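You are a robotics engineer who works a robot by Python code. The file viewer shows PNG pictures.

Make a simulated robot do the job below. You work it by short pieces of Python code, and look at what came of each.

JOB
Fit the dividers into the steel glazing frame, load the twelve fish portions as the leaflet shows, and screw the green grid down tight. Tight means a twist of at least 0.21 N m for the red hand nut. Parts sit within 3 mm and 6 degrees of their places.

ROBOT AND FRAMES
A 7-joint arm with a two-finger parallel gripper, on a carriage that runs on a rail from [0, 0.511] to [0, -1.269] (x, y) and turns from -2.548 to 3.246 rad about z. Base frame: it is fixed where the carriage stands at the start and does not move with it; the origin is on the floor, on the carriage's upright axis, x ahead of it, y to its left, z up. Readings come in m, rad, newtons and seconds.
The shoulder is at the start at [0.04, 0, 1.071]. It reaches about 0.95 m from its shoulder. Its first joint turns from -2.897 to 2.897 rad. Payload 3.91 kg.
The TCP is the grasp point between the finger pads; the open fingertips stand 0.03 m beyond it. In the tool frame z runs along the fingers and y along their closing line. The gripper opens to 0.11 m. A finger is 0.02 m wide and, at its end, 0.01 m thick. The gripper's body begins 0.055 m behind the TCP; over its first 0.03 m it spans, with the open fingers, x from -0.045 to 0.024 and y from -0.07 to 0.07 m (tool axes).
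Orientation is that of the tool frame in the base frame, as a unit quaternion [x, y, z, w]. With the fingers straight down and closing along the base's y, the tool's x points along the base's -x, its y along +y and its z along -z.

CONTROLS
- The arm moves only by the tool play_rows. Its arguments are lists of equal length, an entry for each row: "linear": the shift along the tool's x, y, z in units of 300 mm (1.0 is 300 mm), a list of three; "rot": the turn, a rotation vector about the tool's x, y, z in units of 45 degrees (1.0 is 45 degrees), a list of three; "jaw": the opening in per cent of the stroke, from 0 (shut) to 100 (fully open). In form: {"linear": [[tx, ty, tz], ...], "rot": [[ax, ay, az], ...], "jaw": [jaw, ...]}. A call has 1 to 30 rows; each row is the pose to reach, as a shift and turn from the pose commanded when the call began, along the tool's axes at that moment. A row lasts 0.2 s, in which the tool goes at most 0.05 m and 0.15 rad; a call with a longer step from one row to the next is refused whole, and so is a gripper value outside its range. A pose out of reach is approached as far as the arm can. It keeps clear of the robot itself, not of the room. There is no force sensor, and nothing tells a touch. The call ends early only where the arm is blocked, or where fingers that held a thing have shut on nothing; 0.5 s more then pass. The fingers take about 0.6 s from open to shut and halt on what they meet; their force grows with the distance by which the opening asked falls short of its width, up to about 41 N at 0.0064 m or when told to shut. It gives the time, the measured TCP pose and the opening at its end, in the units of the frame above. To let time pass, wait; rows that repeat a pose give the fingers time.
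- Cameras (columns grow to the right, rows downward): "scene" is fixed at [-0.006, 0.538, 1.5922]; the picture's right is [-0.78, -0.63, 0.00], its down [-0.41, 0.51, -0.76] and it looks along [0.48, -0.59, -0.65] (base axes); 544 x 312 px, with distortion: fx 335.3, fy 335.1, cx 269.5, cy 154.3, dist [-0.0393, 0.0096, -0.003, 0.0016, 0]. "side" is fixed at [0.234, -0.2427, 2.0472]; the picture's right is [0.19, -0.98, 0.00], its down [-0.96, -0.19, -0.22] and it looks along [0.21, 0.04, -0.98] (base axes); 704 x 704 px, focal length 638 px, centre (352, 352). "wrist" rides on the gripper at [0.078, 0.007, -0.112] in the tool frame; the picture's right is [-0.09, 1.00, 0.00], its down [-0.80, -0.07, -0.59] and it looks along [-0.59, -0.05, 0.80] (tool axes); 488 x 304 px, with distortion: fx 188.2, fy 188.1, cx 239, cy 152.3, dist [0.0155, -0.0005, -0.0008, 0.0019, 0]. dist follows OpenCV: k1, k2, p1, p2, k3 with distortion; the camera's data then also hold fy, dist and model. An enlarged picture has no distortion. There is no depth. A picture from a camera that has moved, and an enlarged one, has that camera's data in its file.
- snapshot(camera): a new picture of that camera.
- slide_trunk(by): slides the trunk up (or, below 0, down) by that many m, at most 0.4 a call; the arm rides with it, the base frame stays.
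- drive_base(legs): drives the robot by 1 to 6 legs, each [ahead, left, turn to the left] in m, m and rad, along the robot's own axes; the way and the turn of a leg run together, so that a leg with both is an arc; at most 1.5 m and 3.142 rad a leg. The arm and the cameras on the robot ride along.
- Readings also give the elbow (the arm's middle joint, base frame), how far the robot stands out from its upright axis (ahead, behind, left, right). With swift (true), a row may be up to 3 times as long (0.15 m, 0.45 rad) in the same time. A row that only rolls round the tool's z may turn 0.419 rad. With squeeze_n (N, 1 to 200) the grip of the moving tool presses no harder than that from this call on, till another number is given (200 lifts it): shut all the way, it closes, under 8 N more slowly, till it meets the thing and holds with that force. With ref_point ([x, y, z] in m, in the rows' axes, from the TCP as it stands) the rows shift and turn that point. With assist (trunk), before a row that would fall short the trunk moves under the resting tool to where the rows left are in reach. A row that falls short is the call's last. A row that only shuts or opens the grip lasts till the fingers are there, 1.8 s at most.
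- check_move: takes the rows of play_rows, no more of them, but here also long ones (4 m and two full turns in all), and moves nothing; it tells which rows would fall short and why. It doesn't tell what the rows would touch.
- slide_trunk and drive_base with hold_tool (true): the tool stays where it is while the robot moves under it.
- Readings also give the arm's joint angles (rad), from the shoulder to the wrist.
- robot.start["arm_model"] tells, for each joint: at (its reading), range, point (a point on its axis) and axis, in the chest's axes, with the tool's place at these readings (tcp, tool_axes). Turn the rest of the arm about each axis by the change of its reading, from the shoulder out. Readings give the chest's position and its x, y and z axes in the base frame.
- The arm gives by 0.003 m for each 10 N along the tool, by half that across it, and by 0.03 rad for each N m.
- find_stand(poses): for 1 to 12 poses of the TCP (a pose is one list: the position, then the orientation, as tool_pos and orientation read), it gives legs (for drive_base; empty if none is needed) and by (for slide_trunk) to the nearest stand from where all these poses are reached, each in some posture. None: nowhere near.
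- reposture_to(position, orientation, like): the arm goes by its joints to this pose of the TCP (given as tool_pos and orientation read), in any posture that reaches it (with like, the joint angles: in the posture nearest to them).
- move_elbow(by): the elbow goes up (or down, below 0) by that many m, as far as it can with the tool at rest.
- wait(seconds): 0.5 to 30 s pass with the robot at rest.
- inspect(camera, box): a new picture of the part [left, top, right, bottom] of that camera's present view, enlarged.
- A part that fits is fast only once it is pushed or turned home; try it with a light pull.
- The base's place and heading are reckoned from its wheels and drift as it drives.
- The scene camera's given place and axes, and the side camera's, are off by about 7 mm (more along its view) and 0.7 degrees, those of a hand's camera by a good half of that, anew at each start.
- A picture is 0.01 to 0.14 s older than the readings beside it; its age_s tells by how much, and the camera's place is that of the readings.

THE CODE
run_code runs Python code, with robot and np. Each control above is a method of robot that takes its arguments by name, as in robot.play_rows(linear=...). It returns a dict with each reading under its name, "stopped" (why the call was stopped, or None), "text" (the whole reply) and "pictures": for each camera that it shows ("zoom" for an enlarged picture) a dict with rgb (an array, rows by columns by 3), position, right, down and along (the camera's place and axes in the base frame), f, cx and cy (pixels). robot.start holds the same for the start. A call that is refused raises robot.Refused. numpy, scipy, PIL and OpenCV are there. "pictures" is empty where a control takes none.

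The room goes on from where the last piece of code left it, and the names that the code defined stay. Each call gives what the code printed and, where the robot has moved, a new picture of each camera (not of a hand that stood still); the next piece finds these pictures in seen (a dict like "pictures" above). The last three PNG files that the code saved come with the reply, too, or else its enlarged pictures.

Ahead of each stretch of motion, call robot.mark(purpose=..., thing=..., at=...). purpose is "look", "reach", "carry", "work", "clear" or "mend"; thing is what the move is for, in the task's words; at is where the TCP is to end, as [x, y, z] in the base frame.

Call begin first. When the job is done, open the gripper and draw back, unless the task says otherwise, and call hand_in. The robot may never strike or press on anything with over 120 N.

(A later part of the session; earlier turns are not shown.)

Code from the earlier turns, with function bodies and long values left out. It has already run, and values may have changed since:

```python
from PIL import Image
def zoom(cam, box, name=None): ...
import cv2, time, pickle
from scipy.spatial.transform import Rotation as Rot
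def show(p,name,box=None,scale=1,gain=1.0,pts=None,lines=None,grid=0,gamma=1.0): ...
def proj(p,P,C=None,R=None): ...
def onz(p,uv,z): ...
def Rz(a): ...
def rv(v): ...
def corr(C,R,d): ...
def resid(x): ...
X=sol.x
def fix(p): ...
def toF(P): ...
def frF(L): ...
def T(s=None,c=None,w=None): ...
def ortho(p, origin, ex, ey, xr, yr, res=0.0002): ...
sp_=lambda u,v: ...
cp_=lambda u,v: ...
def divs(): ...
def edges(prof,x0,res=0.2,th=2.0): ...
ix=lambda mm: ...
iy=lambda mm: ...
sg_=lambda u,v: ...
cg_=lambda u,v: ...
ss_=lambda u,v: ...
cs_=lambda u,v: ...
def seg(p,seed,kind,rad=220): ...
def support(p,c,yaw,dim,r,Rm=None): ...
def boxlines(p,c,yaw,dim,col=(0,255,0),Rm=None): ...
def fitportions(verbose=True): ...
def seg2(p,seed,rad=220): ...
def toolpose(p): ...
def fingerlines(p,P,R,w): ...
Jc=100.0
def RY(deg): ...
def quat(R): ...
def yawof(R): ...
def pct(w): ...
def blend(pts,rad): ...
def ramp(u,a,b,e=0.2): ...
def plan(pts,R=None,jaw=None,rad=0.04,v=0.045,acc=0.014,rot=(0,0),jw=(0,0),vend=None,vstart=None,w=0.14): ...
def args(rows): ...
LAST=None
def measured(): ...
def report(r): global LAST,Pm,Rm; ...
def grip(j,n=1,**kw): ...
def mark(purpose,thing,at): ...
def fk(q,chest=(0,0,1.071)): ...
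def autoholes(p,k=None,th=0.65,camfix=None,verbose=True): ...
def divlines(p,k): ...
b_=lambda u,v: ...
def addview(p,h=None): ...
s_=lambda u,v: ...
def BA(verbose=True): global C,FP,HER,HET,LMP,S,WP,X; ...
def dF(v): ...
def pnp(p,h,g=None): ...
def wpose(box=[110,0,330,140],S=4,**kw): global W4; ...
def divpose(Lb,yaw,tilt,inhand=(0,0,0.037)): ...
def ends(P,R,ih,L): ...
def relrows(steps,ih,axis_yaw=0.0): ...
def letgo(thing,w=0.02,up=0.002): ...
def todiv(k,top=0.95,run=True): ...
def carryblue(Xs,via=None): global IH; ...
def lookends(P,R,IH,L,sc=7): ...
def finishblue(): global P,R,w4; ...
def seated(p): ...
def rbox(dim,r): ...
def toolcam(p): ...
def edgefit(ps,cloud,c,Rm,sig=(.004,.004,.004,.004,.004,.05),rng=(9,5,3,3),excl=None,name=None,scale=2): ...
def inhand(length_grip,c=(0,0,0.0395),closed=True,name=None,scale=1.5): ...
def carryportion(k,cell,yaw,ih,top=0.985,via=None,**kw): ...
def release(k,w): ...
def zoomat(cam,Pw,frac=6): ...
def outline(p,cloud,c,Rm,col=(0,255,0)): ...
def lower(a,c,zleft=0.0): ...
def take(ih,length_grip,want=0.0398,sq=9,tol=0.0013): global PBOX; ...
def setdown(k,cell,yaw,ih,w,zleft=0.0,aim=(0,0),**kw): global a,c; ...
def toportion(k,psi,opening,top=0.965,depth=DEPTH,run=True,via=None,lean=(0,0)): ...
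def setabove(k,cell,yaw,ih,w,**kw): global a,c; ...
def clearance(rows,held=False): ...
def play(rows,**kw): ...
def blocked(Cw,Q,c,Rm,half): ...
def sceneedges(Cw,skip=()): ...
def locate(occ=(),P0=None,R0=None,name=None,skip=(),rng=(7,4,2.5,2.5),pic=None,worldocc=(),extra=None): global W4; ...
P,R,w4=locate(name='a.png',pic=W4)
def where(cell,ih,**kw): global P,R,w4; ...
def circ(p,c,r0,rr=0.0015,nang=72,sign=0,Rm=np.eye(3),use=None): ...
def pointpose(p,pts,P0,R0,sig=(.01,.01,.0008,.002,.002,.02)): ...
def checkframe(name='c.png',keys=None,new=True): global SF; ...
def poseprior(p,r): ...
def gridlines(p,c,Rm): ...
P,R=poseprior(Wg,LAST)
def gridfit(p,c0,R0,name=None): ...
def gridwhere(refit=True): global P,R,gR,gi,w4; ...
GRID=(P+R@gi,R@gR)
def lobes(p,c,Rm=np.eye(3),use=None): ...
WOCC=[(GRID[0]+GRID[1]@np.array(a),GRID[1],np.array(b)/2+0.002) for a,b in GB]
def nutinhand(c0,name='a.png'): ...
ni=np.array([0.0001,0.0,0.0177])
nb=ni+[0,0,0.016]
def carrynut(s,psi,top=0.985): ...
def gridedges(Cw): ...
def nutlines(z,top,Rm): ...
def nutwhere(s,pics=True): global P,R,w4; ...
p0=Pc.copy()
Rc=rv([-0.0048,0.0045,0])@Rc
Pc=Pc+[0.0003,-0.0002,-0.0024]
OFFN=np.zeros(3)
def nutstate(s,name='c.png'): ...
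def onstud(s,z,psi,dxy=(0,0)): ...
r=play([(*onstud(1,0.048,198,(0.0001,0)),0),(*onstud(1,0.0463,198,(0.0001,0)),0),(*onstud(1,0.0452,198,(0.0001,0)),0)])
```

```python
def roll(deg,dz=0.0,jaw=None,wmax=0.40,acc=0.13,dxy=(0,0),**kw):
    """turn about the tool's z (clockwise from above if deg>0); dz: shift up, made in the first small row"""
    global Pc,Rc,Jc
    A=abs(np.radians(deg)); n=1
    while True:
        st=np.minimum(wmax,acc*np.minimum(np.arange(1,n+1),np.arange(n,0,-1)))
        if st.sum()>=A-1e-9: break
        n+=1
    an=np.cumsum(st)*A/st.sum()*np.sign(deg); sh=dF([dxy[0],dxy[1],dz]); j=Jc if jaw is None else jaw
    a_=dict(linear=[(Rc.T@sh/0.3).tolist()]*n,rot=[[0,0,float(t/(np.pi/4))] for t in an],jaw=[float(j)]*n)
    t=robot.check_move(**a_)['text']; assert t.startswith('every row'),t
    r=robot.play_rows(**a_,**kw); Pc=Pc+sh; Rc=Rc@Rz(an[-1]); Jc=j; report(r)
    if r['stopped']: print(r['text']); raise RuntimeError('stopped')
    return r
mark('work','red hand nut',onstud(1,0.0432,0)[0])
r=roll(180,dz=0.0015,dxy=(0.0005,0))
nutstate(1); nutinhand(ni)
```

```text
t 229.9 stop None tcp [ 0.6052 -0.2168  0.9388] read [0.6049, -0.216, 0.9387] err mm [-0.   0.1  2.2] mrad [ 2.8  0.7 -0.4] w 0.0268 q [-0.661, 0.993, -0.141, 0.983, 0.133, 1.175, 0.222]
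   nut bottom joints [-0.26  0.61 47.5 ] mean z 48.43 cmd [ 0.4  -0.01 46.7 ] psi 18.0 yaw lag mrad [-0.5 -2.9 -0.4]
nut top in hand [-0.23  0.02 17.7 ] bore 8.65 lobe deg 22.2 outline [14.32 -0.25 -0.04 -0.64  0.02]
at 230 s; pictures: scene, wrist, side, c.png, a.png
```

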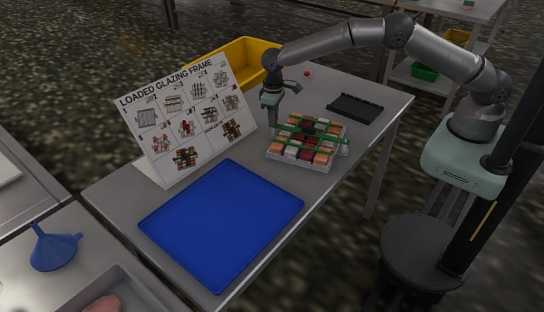

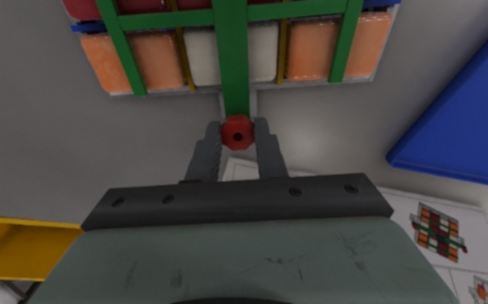

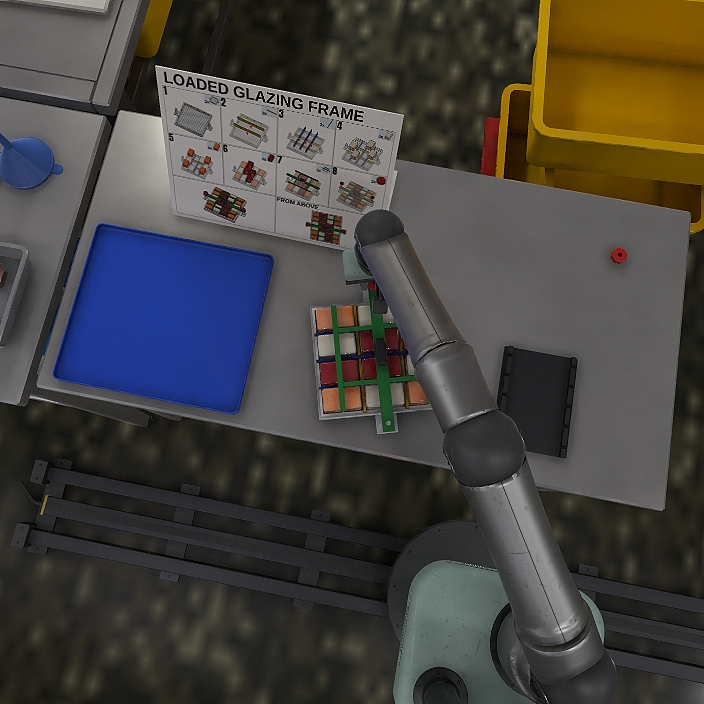

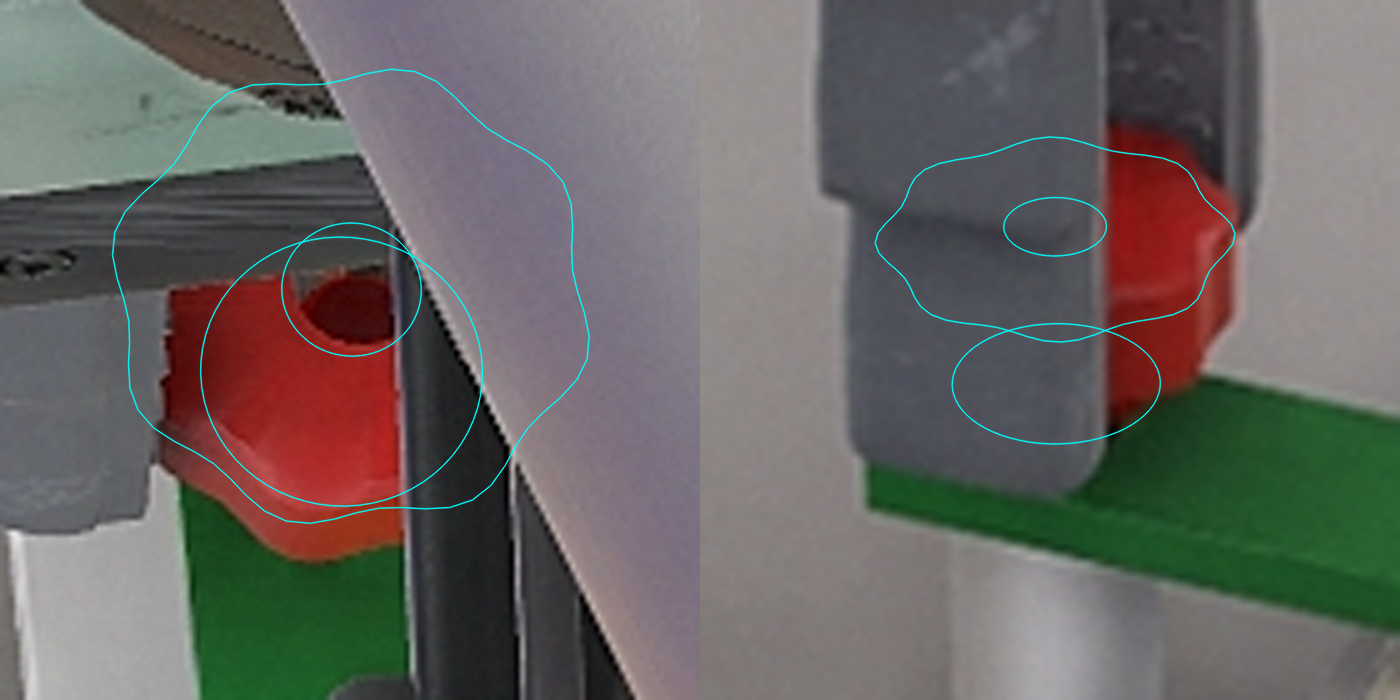

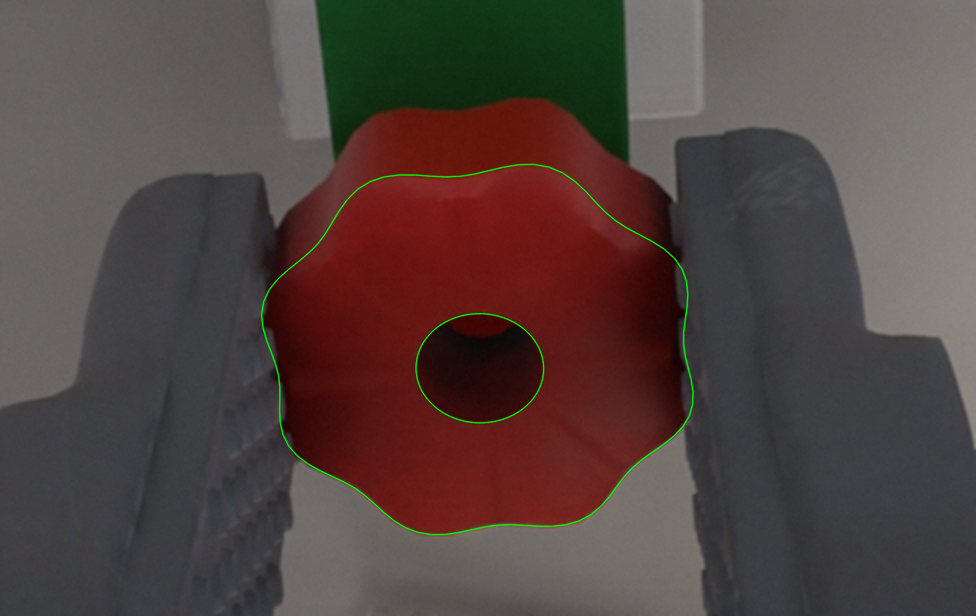

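```python
print(LAST['text'].split('\n')[6])
def noting(name):
    z=zoomat('scene',frF([SIDE*.13,0,.05])); v=proj(z,frF([SIDE*.13,0,.05])); return show(z,name,[int(v[0])-50,int(v[1])-50,int(v[0])+50,int(v[1])+50],7,gain=1.8)
SIDE=1
r=roll(170,dz=-0.0004); print(LAST['text'].split('\n')[6])
nutstate(1); nutinhand(ni)
```

```text
joints allow a turn about the tool's z of: [3.142, -3.665]
t 232.4 stop None tcp [ 0.6044 -0.2164  0.9377] read [0.6044, -0.2159, 0.9374] err mm [-0.9  0.6  1.6] mrad [ 2.7 -1.6  0.7] w 0.0269 q [-0.901, 1.084, -0.7, 0.986, 0.642, 1.258, 2.957]
joints allow a turn about the tool's z of: [0.175, -6.283]
   nut bottom joints [ 0.51  0.92 47.24] mean z 47.55 cmd [ 0.6   0.02 46.3 ] psi -152.0 yaw lag mrad [1.  0.3 0.7]
nut top in hand [-0.37 -0.06 17.7 ] bore 8.63 lobe deg 22.3 outline [14.37 -0.33 -0.01 -0.62  0.02]
at 232 s; pictures: scene, wrist, side, c.png, a.png
```

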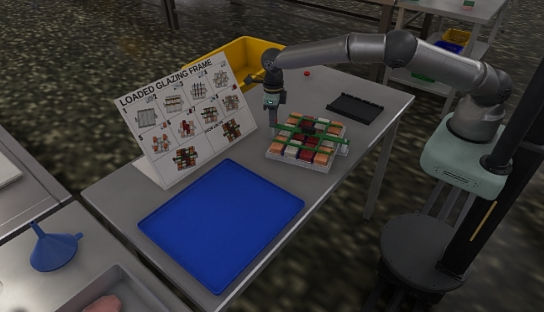

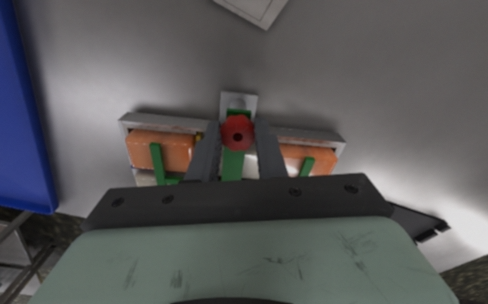

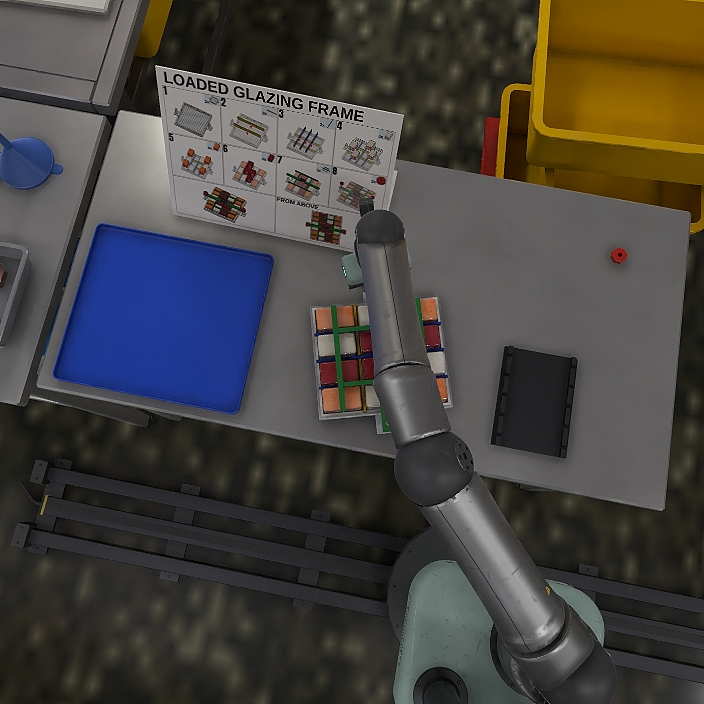

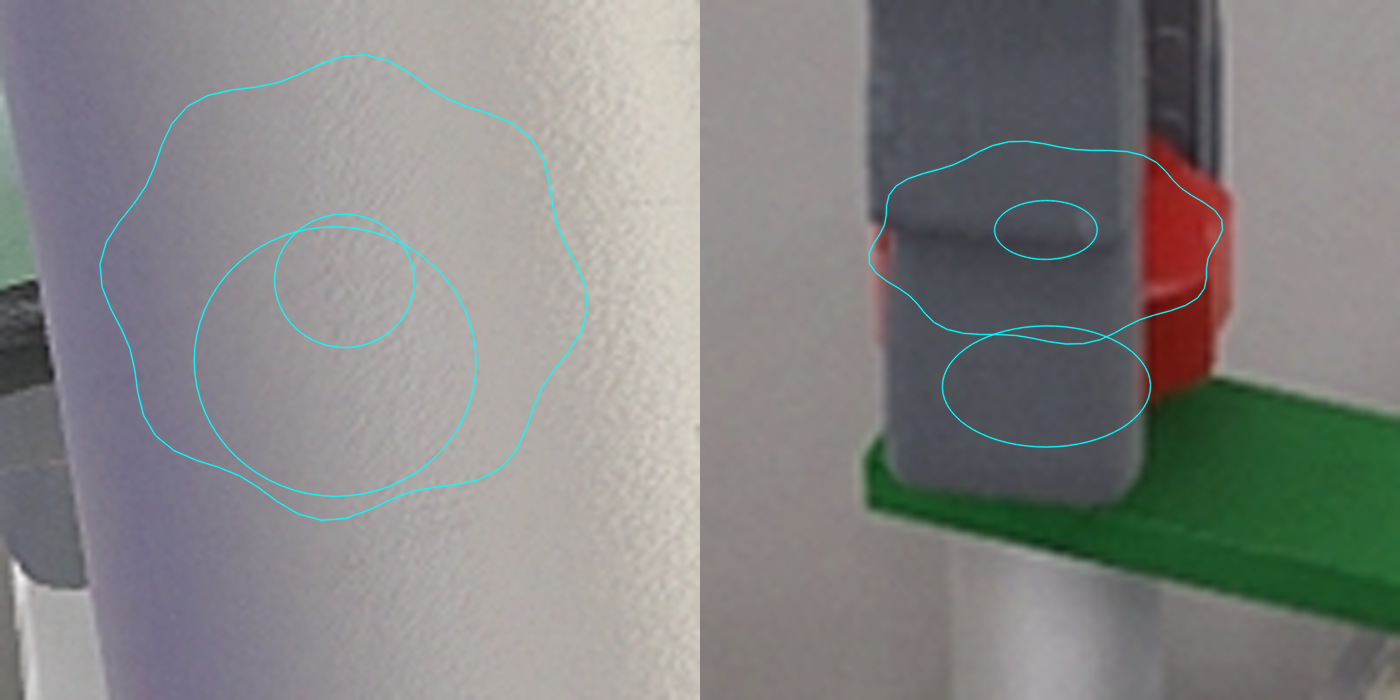

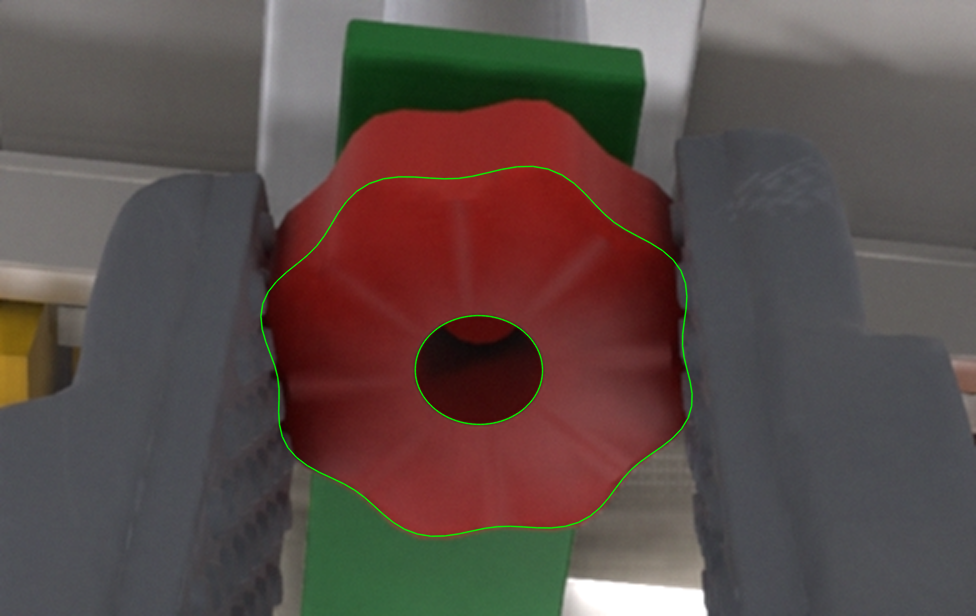

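```python
def depth(name='a.png'):
    p=toolcam(zoom('wrist',[198,107,279,157])); f=p['rgb'].astype(np.float32)
    g=cv2.GaussianBlur(f[...,0]-f[...,1],(0,0),10); v=proj(p,ni); x0,y0=int(v[0])-22,int(v[1])-22; j,i=np.unravel_index(g[y0:y0+44,x0:x0+44].argmin(),(44,44))
    best=None
    for c in (onz(p,(x0+i,y0+j),ni[2]),ni):
        c,r_,e=circ(p,c,0.0043,rr=0.002); c,r_,e=circ(p,c,0.0043,rr=0.001)
        sc=e+abs(r_-0.0043)*1000
        if best is None or sc<best[0]: best=(sc,c,r_)
    _,c,r_=best
    ph,x=lobes(p,c+[0,0,0.0012],use=lambda a:np.cos(a)<-0.3)
    d=np.linspace(0.001,0.0122,225); im=cv2.GaussianBlur(f.sum(2),(0,0),0.8); pr=0
    for y in(-.0005,0,.0005):
        q=(proj(p,c+np.c_[0*d-.0034,0*d+y,d])-0.5).astype(np.float32); pr=pr+cv2.remap(im,q[None,:,0],q[None,:,1],cv2.INTER_LINEAR)[0]
    gr=pr[10:]-pr[:-10]; dd=d[gr.argmax()+5]
    an=np.linspace(0,2*np.pi,49); c1=proj(p,c+r_*np.c_[np.cos(an),np.sin(an),0*an])
    show(p,name,scale=2,gain=1.7,lines=list(zip(c1,c1[1:])),pts=[proj(p,c+[-.0034,0,dd])])
    sl=(ph%45)-22.5
    print('   nut in hand',(c[:2]*1000).round(2),'bore %.2f'%(r_*2000),'turned in fingers %.1f deg'%sl,'stud tip below nut top %.2f'%(dd*1000)); return dd,sl,c
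depth()
def backswing(deg=360,dz=0.0006,w=0.037):
    grip(pct(w),squeeze_n=200); roll(-deg,dz=dz,wmax=0.41,acc=0.14)
def stroke(deg=360,sq=14,dz=-0.0018):
    r=grip(0,squeeze_n=sq); assert 0.025<r['gripper_width']<0.0285
    roll(deg,dz=dz)
backswing(dz=0.0018); dd,sl,c_=depth('b.png'); assert abs(sl)<5 and np.hypot(*c_[:2])<0.002
stroke(); nutstate(1); depth()
```

```text
nut in hand [-0.37 -0.06] bore 8.64 turned in fingers -0.2 deg stud tip below nut top 9.35
t 233.1 stop None tcp [ 0.6047 -0.217   0.9359] read [0.6057, -0.2176, 0.9336] err mm [-0.6 -0.1 -0.3] mrad [ 2.8 -0.4  0.3] w 0.0372 q [-0.899, 1.087, -0.698, 0.988, 0.642, 1.253, 2.955]
t 237.0 stop None tcp [ 0.6039 -0.2178  0.9364] read [0.6046, -0.2174, 0.9367] err mm [-1.4 -0.9 -1.6] mrad [-1.9 -2.5  5.3] w 0.0372 q [-0.363, 1.037, 0.518, 0.995, -0.476, 1.213, -2.806]
   nut in hand [ 0.2  -0.77] bore 8.71 turned in fingers -0.0 deg stud tip below nut top 9.40
t 238.2 stop None tcp [ 0.6037 -0.217   0.9386] read [0.6047, -0.2169, 0.9368] err mm [-1.5 -0.1  0.7] mrad [ 1.1 -3.2 -2.7] w 0.0273 q [-0.365, 1.038, 0.518, 0.99, -0.475, 1.215, -2.801]
t 242.2 stop None tcp [ 0.6037 -0.2175  0.9363] read [0.605, -0.2164, 0.9359] err mm [-1.6 -0.6  0.1] mrad [ 5.  -2.7  0.6] w 0.0273 q [-0.895, 1.079, -0.686, 0.991, 0.632, 1.25, 2.96]
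   nut bottom joints [ 0.62 -0.06 46.56] mean z 46.34 cmd [ 0.6   0.02 46.3 ] psi -152.0 yaw lag mrad [-1.2 -1.6  0.6]
   nut in hand [-0.32 -0.11] bore 8.69 turned in fingers -0.4 deg stud tip below nut top 8.15
at 242 s; pictures: scene, wrist, side, b.png, c.png, a.png
```

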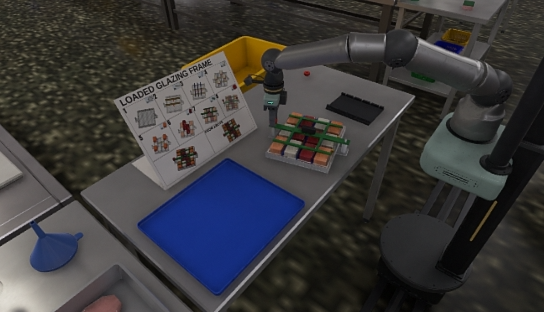

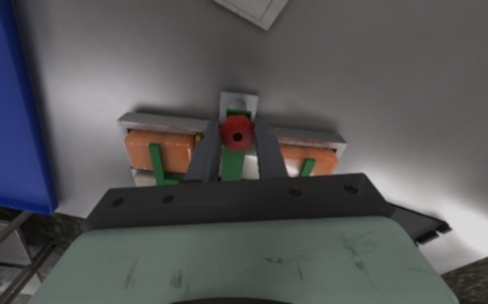

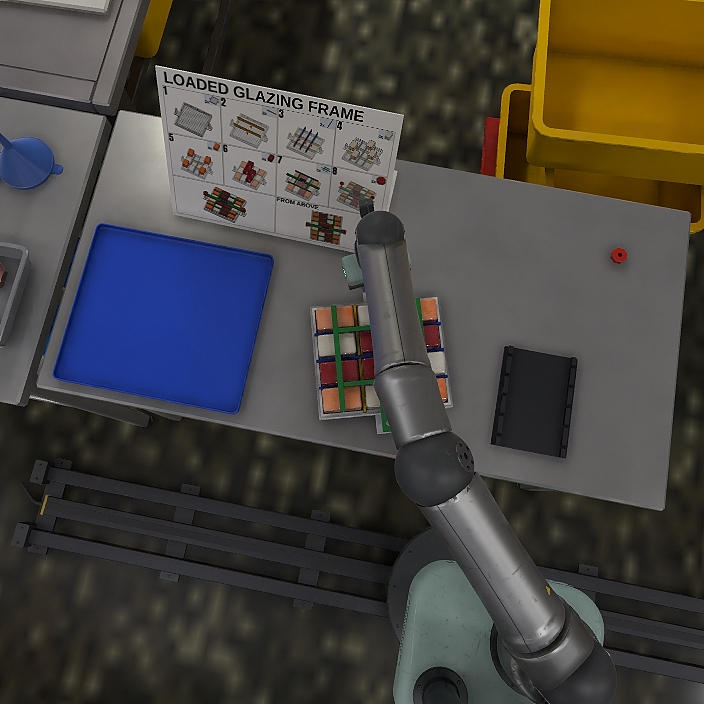

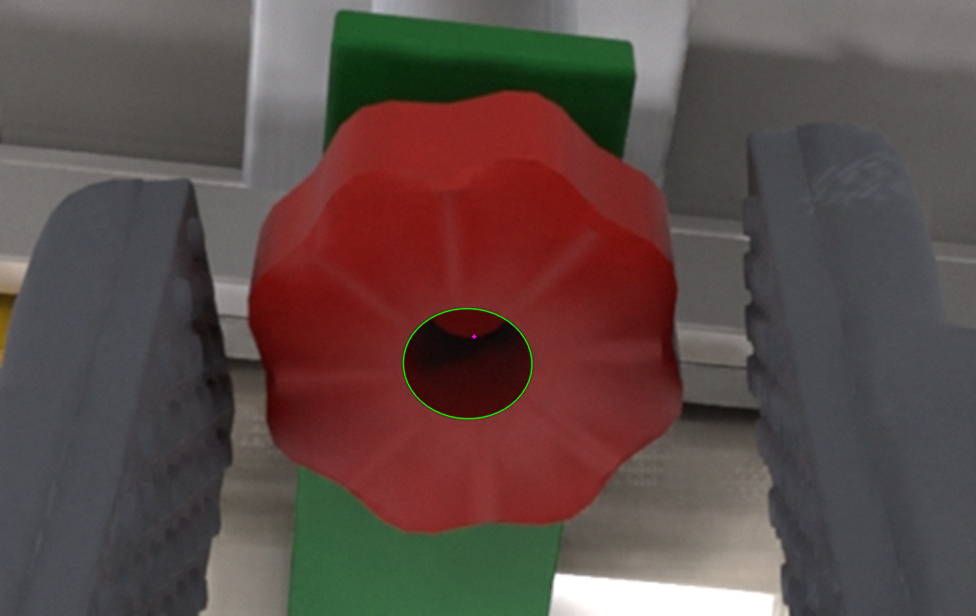

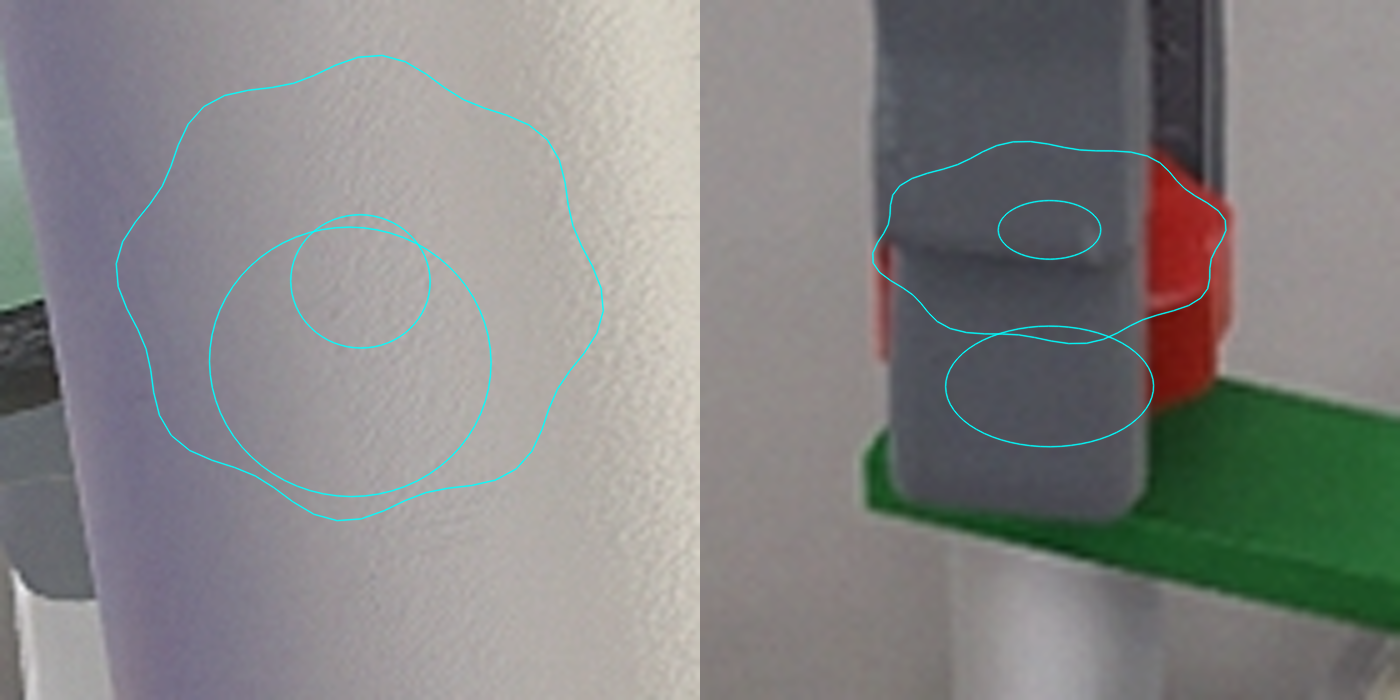

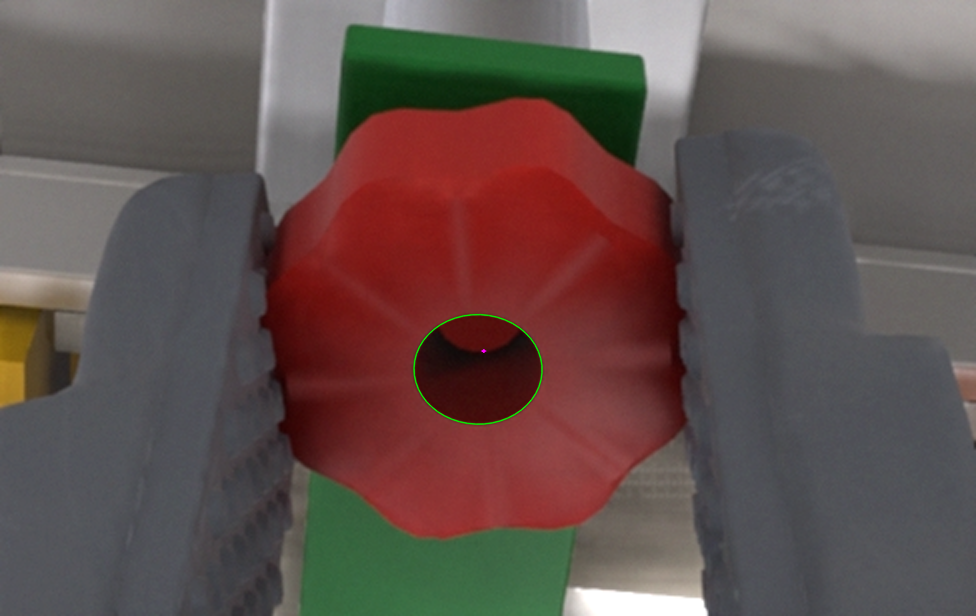

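```python
import inspect as _ins
print(Pc, yawof(Rc), Jc, SIDE)
```

```text
[ 0.6053 -0.2169  0.9361] -151.99999999999997 0.0 1
at 242 s; pictures: none, as the robot has not moved
```

```python
mark('work','red hand nut',Pc)
backswing(dz=0.0006); depth('b.png'); stroke(); nutstate(1); depth()
```

```text
t 243.3 stop None tcp [ 0.6039 -0.2162  0.9339] read [0.6054, -0.2165, 0.9335] err mm [-1.4  0.7 -2.3] mrad [ 3.1 -1.6 -0.9] w 0.0374 q [-0.894, 1.084, -0.684, 0.988, 0.634, 1.25, 2.962]
t 247.4 stop None tcp [ 0.6046 -0.2155  0.9373] read [0.6048, -0.2159, 0.936] err mm [-0.7  1.4  0.6] mrad [-2.2 -2.1 -0.6] w 0.0374 q [-0.37, 1.04, 0.508, 0.986, -0.469, 1.211, -2.806]
   nut in hand [-1.28 -0.49] bore 8.71 turned in fingers -0.5 deg stud tip below nut top 8.10
t 248.5 stop None tcp [ 0.6045 -0.2152  0.9372] read [0.6047, -0.2156, 0.936] err mm [-0.8  1.7  0.5] mrad [-1.1 -1.2  0.7] w 0.0275 q [-0.37, 1.04, 0.508, 0.986, -0.468, 1.211, -2.808]
t 252.5 stop None tcp [ 0.604  -0.2167  0.9345] read [0.6058, -0.2173, 0.9341] err mm [-1.3  0.2 -0.4] mrad [ 3.6  2.1 -4.6] w 0.0274 q [-0.894, 1.086, -0.686, 0.986, 0.635, 1.251, 2.965]
   nut bottom joints [ 0.82  0.58 43.42] mean z 44.12 cmd [ 0.6   0.02 45.1 ] psi -152.0 yaw lag mrad [-5.3 -8.  -4.6]
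   nut in hand [-1.35 -0.16] bore 8.71 turned in fingers -0.5 deg stud tip below nut top 6.90
at 252 s; pictures: scene, wrist, side, b.png, c.png, a.png
```

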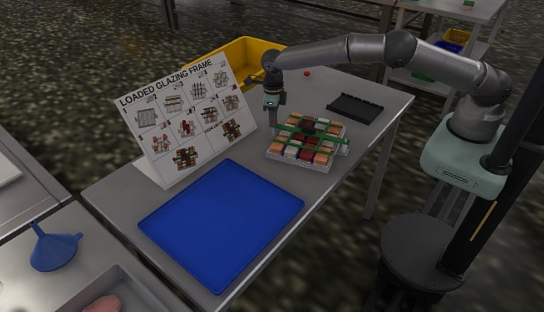

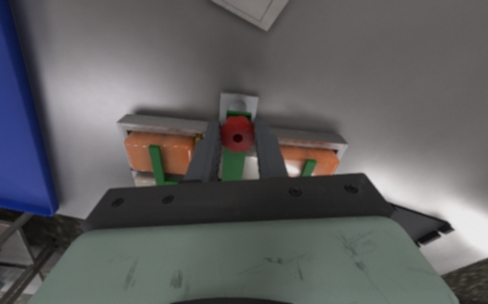

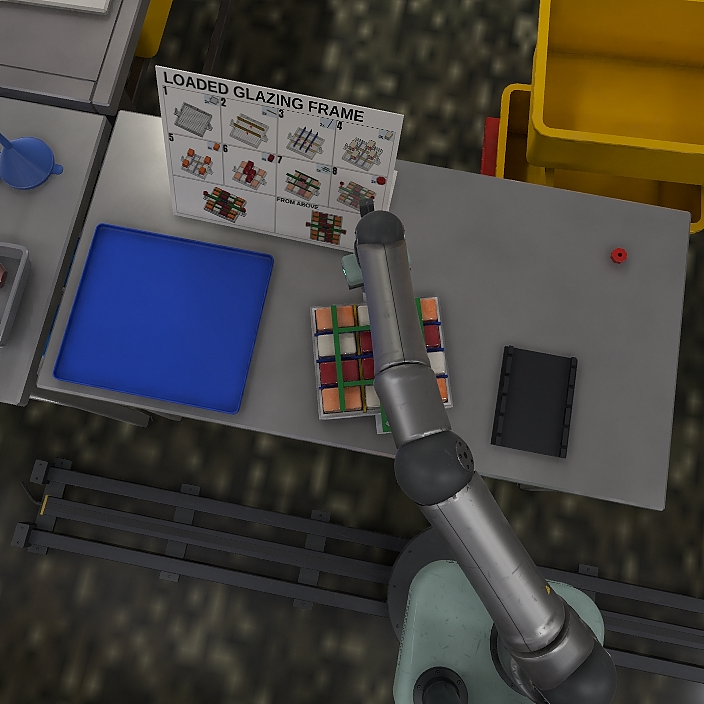

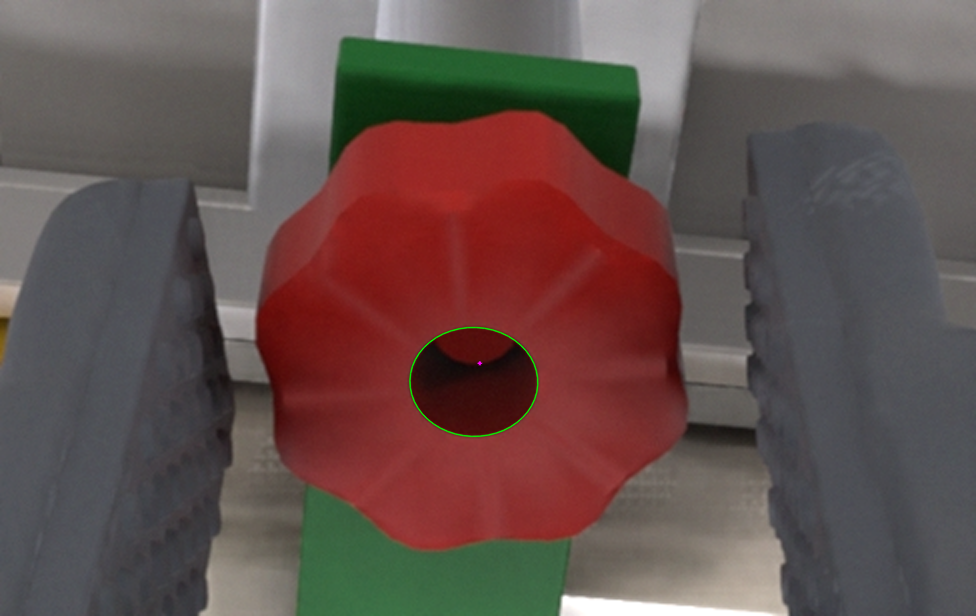

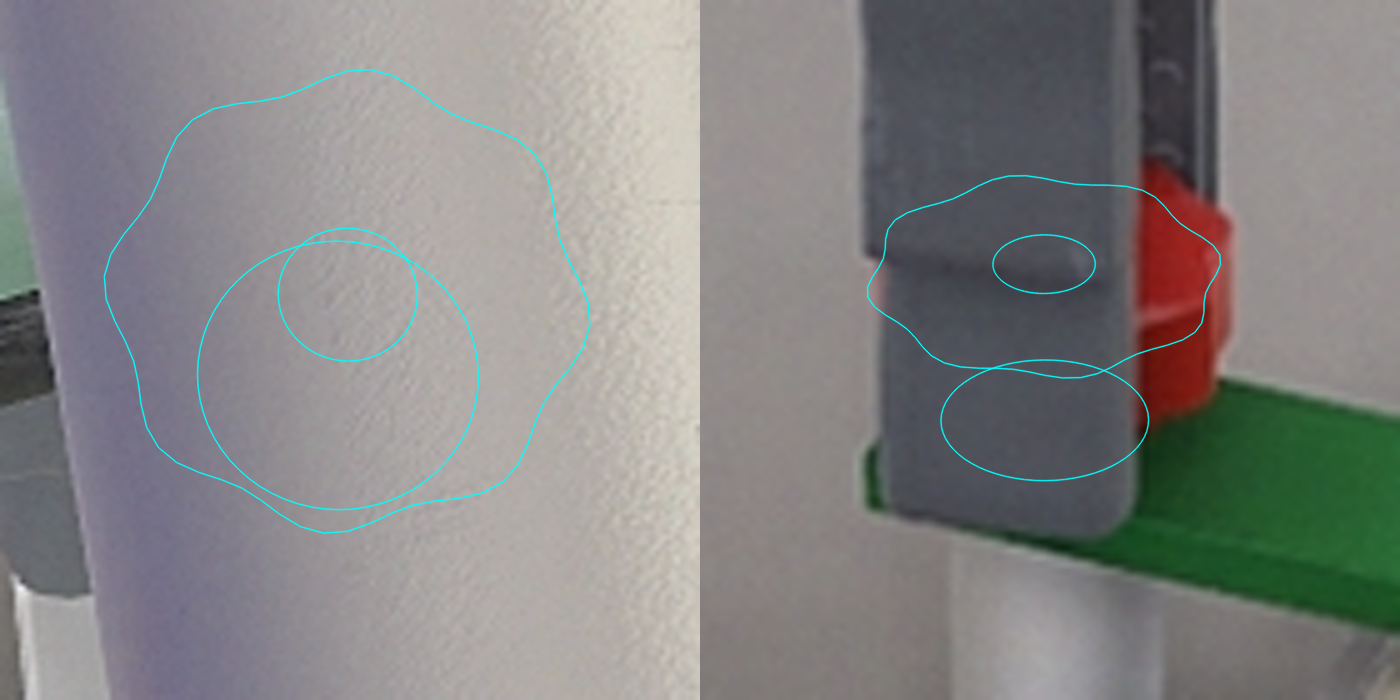

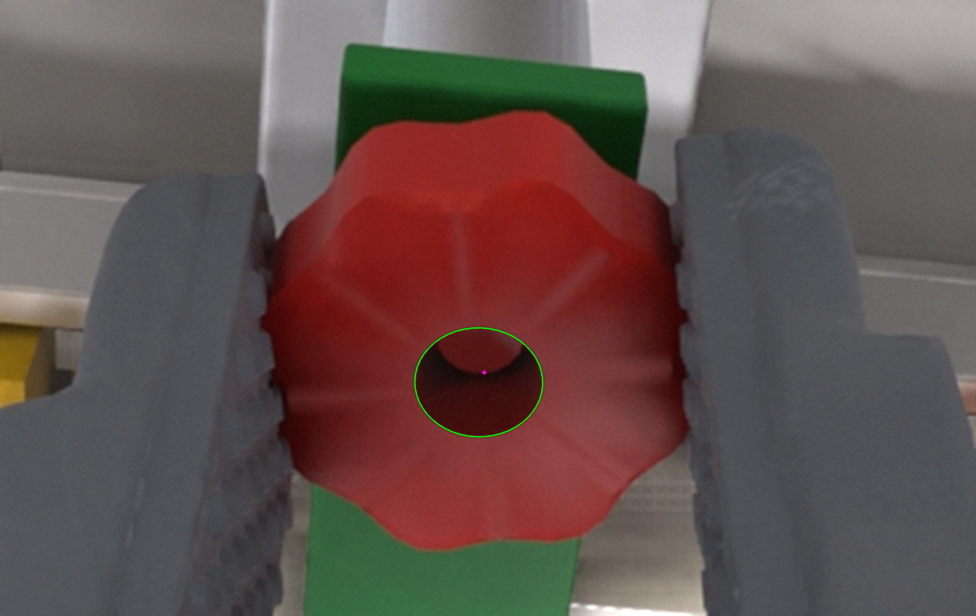

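```python
backswing(dz=0.0006); depth('b.png'); stroke(); nutstate(1); depth()
```

```text
t 253.0 stop None tcp [ 0.6044 -0.2165  0.9358] read [0.6054, -0.2165, 0.9341] err mm [-0.9  0.4  0.9] mrad [ 4.7  1.  -1.5] w 0.0373 q [-0.892, 1.086, -0.684, 0.986, 0.634, 1.251, 2.96]
t 257.0 stop None tcp [ 0.6045 -0.2169  0.9351] read [0.6047, -0.2162, 0.9354] err mm [-0.8  0.  -0.5] mrad [-5.5 -0.1  1. ] w 0.0373 q [-0.375, 1.044, 0.503, 0.983, -0.466, 1.215, -2.81]
   nut in hand [-0.91  0.08] bore 8.73 turned in fingers -0.1 deg stud tip below nut top 11.70
t 258.0 stop None tcp [ 0.6058 -0.2153  0.9358] read [0.6049, -0.2164, 0.9353] err mm [0.6 1.6 0.3] mrad [-1.2  2.6  2. ] w 0.0272 q [-0.372, 1.045, 0.504, 0.983, -0.461, 1.215, -2.815]
t 262.0 stop None tcp [ 0.6038 -0.217   0.9334] read [0.6051, -0.2168, 0.9326] err mm [-1.5 -0.1 -0.3] mrad [ 2.4  0.3 -0.6] w 0.0272 q [-0.901, 1.091, -0.705, 0.986, 0.649, 1.257, 2.957]
   nut bottom joints [ 0.68 -0.3  43.57] mean z 43.31 cmd [ 0.6   0.02 43.9 ] psi -152.0 yaw lag mrad [-3.5 -2.1 -0.6]
   nut in hand [-0.93 -0.1 ] bore 8.75 turned in fingers -0.1 deg stud tip below nut top 9.15
at 262 s; pictures: scene, wrist, side, b.png, c.png, a.png
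```

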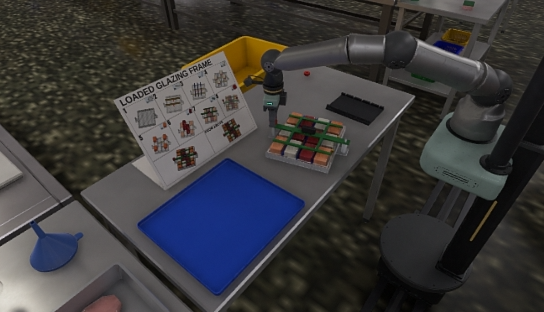

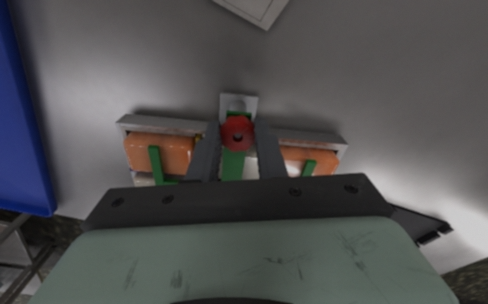

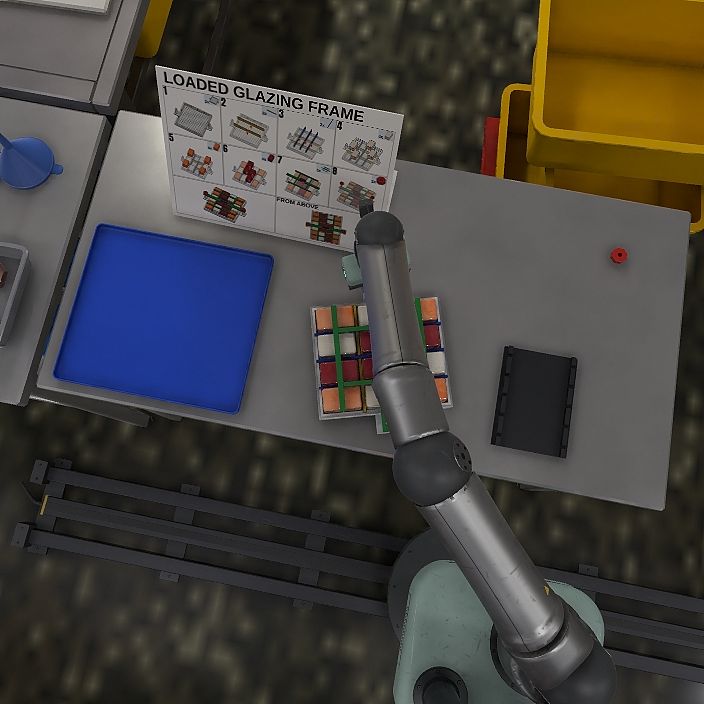

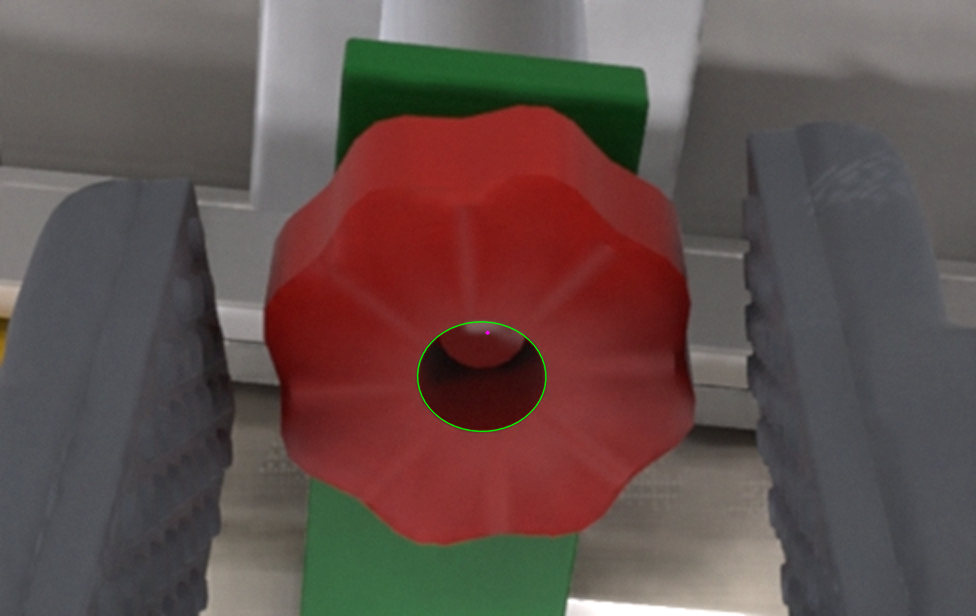

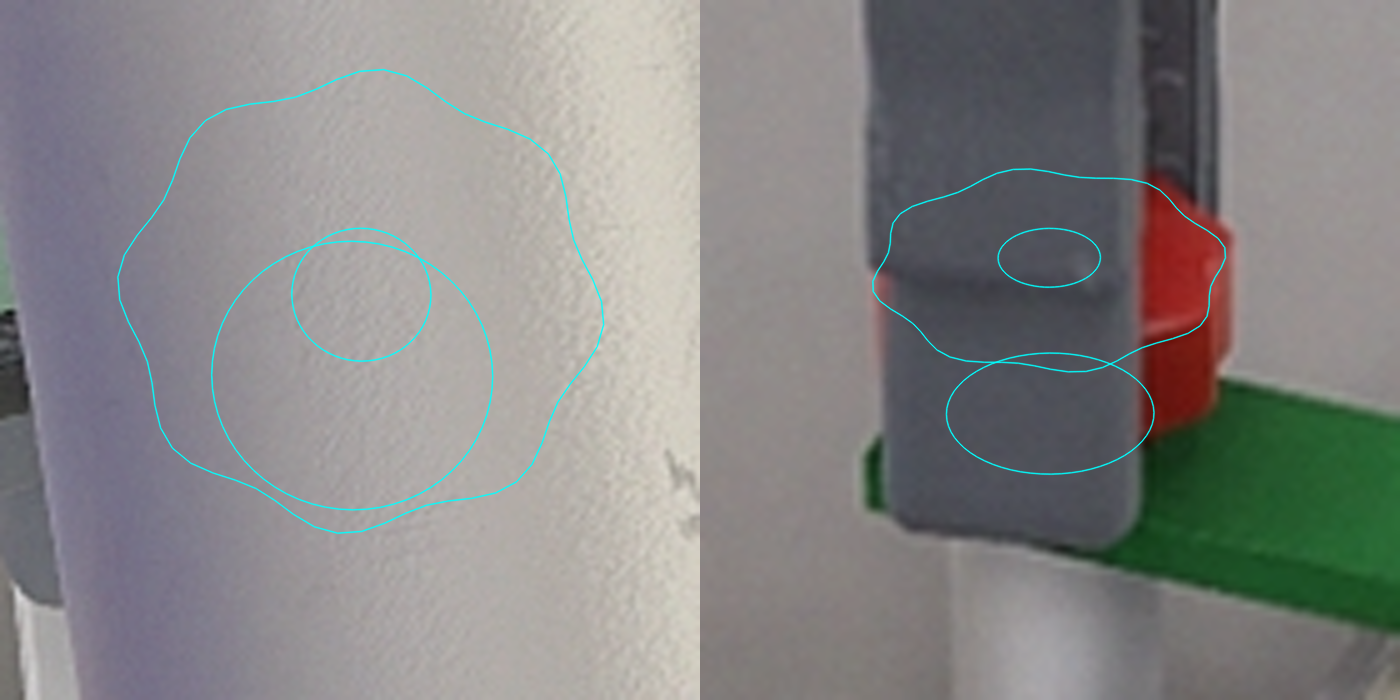

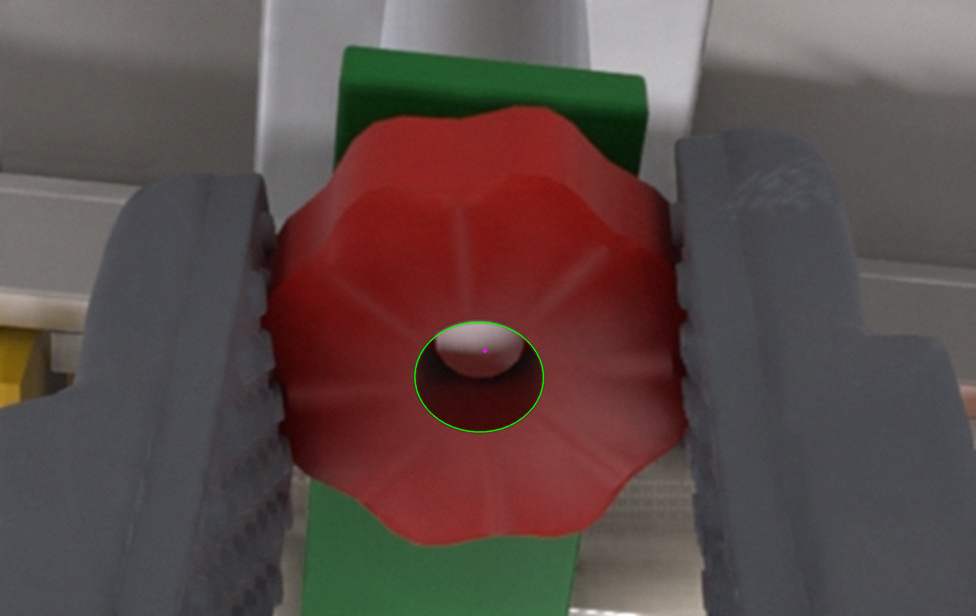

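```python
src=_ins.getsource(depth)
src=src.replace("def depth(name='a.png'):","def depth(name='a.png',ex=None):").replace("gr=pr[10:]-pr[:-10]; dd","pr=np.log(pr+30); gr=pr[10:]-pr[:-10]; gr=gr if ex is None else gr*(abs(d[5:-5]-ex/1000)<0.0015); dd")
exec(src); DEPTHSRC=src
depth(ex=5.7)
```

```text
nut in hand [-0.93 -0.1 ] bore 8.74 turned in fingers -0.2 deg stud tip below nut top 5.55
at 262 s; pictures: a.png
```

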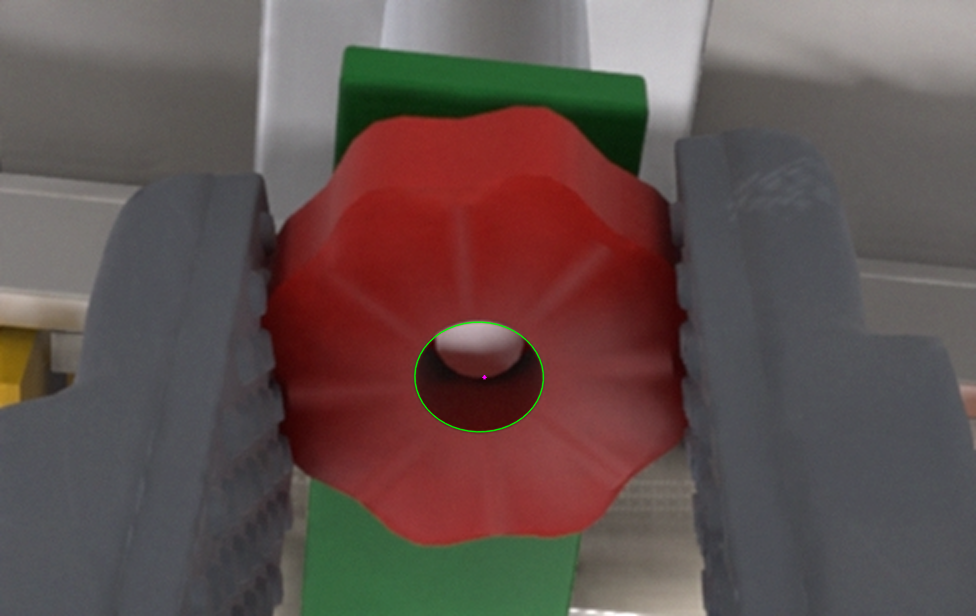

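```python
backswing(dz=0.0006); depth('b.png',5.6); stroke(260,dz=-0.0014); nutstate(1); depth(ex=4.7)
```

```text
t 262.6 stop None tcp [ 0.6038 -0.217   0.9334] read [0.6052, -0.2168, 0.9326] err mm [-1.4 -0.1 -0.3] mrad [ 2.2 -0.2 -1.8] w 0.0372 q [-0.902, 1.091, -0.705, 0.986, 0.649, 1.255, 2.957]
t 266.7 stop None tcp [ 0.6053 -0.2183  0.9345] read [0.607, -0.2173, 0.9326] err mm [ 0.  -1.3  0.1] mrad [-2.6  1.1  2.1] w 0.0372 q [-0.368, 1.045, 0.508, 0.983, -0.468, 1.213, -2.812]
   nut in hand [-1.43 -1.3 ] bore 8.74 turned in fingers 0.0 deg stud tip below nut top 5.50
t 267.8 stop None tcp [ 0.6046 -0.2161  0.9345] read [0.6049, -0.2162, 0.9321] err mm [-0.7  0.8  0.1] mrad [2.6 0.9 5.2] w 0.0276 q [-0.368, 1.047, 0.51, 0.983, -0.466, 1.213, -2.813]
t 271.2 stop None tcp [ 0.6057 -0.2177  0.9327] read [0.6053, -0.218, 0.9321] err mm [ 0.4 -0.8 -0.3] mrad [-5.8  0.1 -5. ] w 0.0278 q [-0.766, 1.028, -0.374, 0.981, 0.339, 1.19, 1.351]
   nut bottom joints [ 0.6  -0.69 40.24] mean z 41.77 cmd [ 0.46  0.09 43.1 ] psi -52.0 yaw lag mrad [-5.4 -3.6 -5. ]
   nut in hand [-0.57 -0.25] bore 8.86 turned in fingers 3.6 deg stud tip below nut top 5.50
at 271 s; pictures: scene, wrist, side, b.png, c.png, a.png
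```

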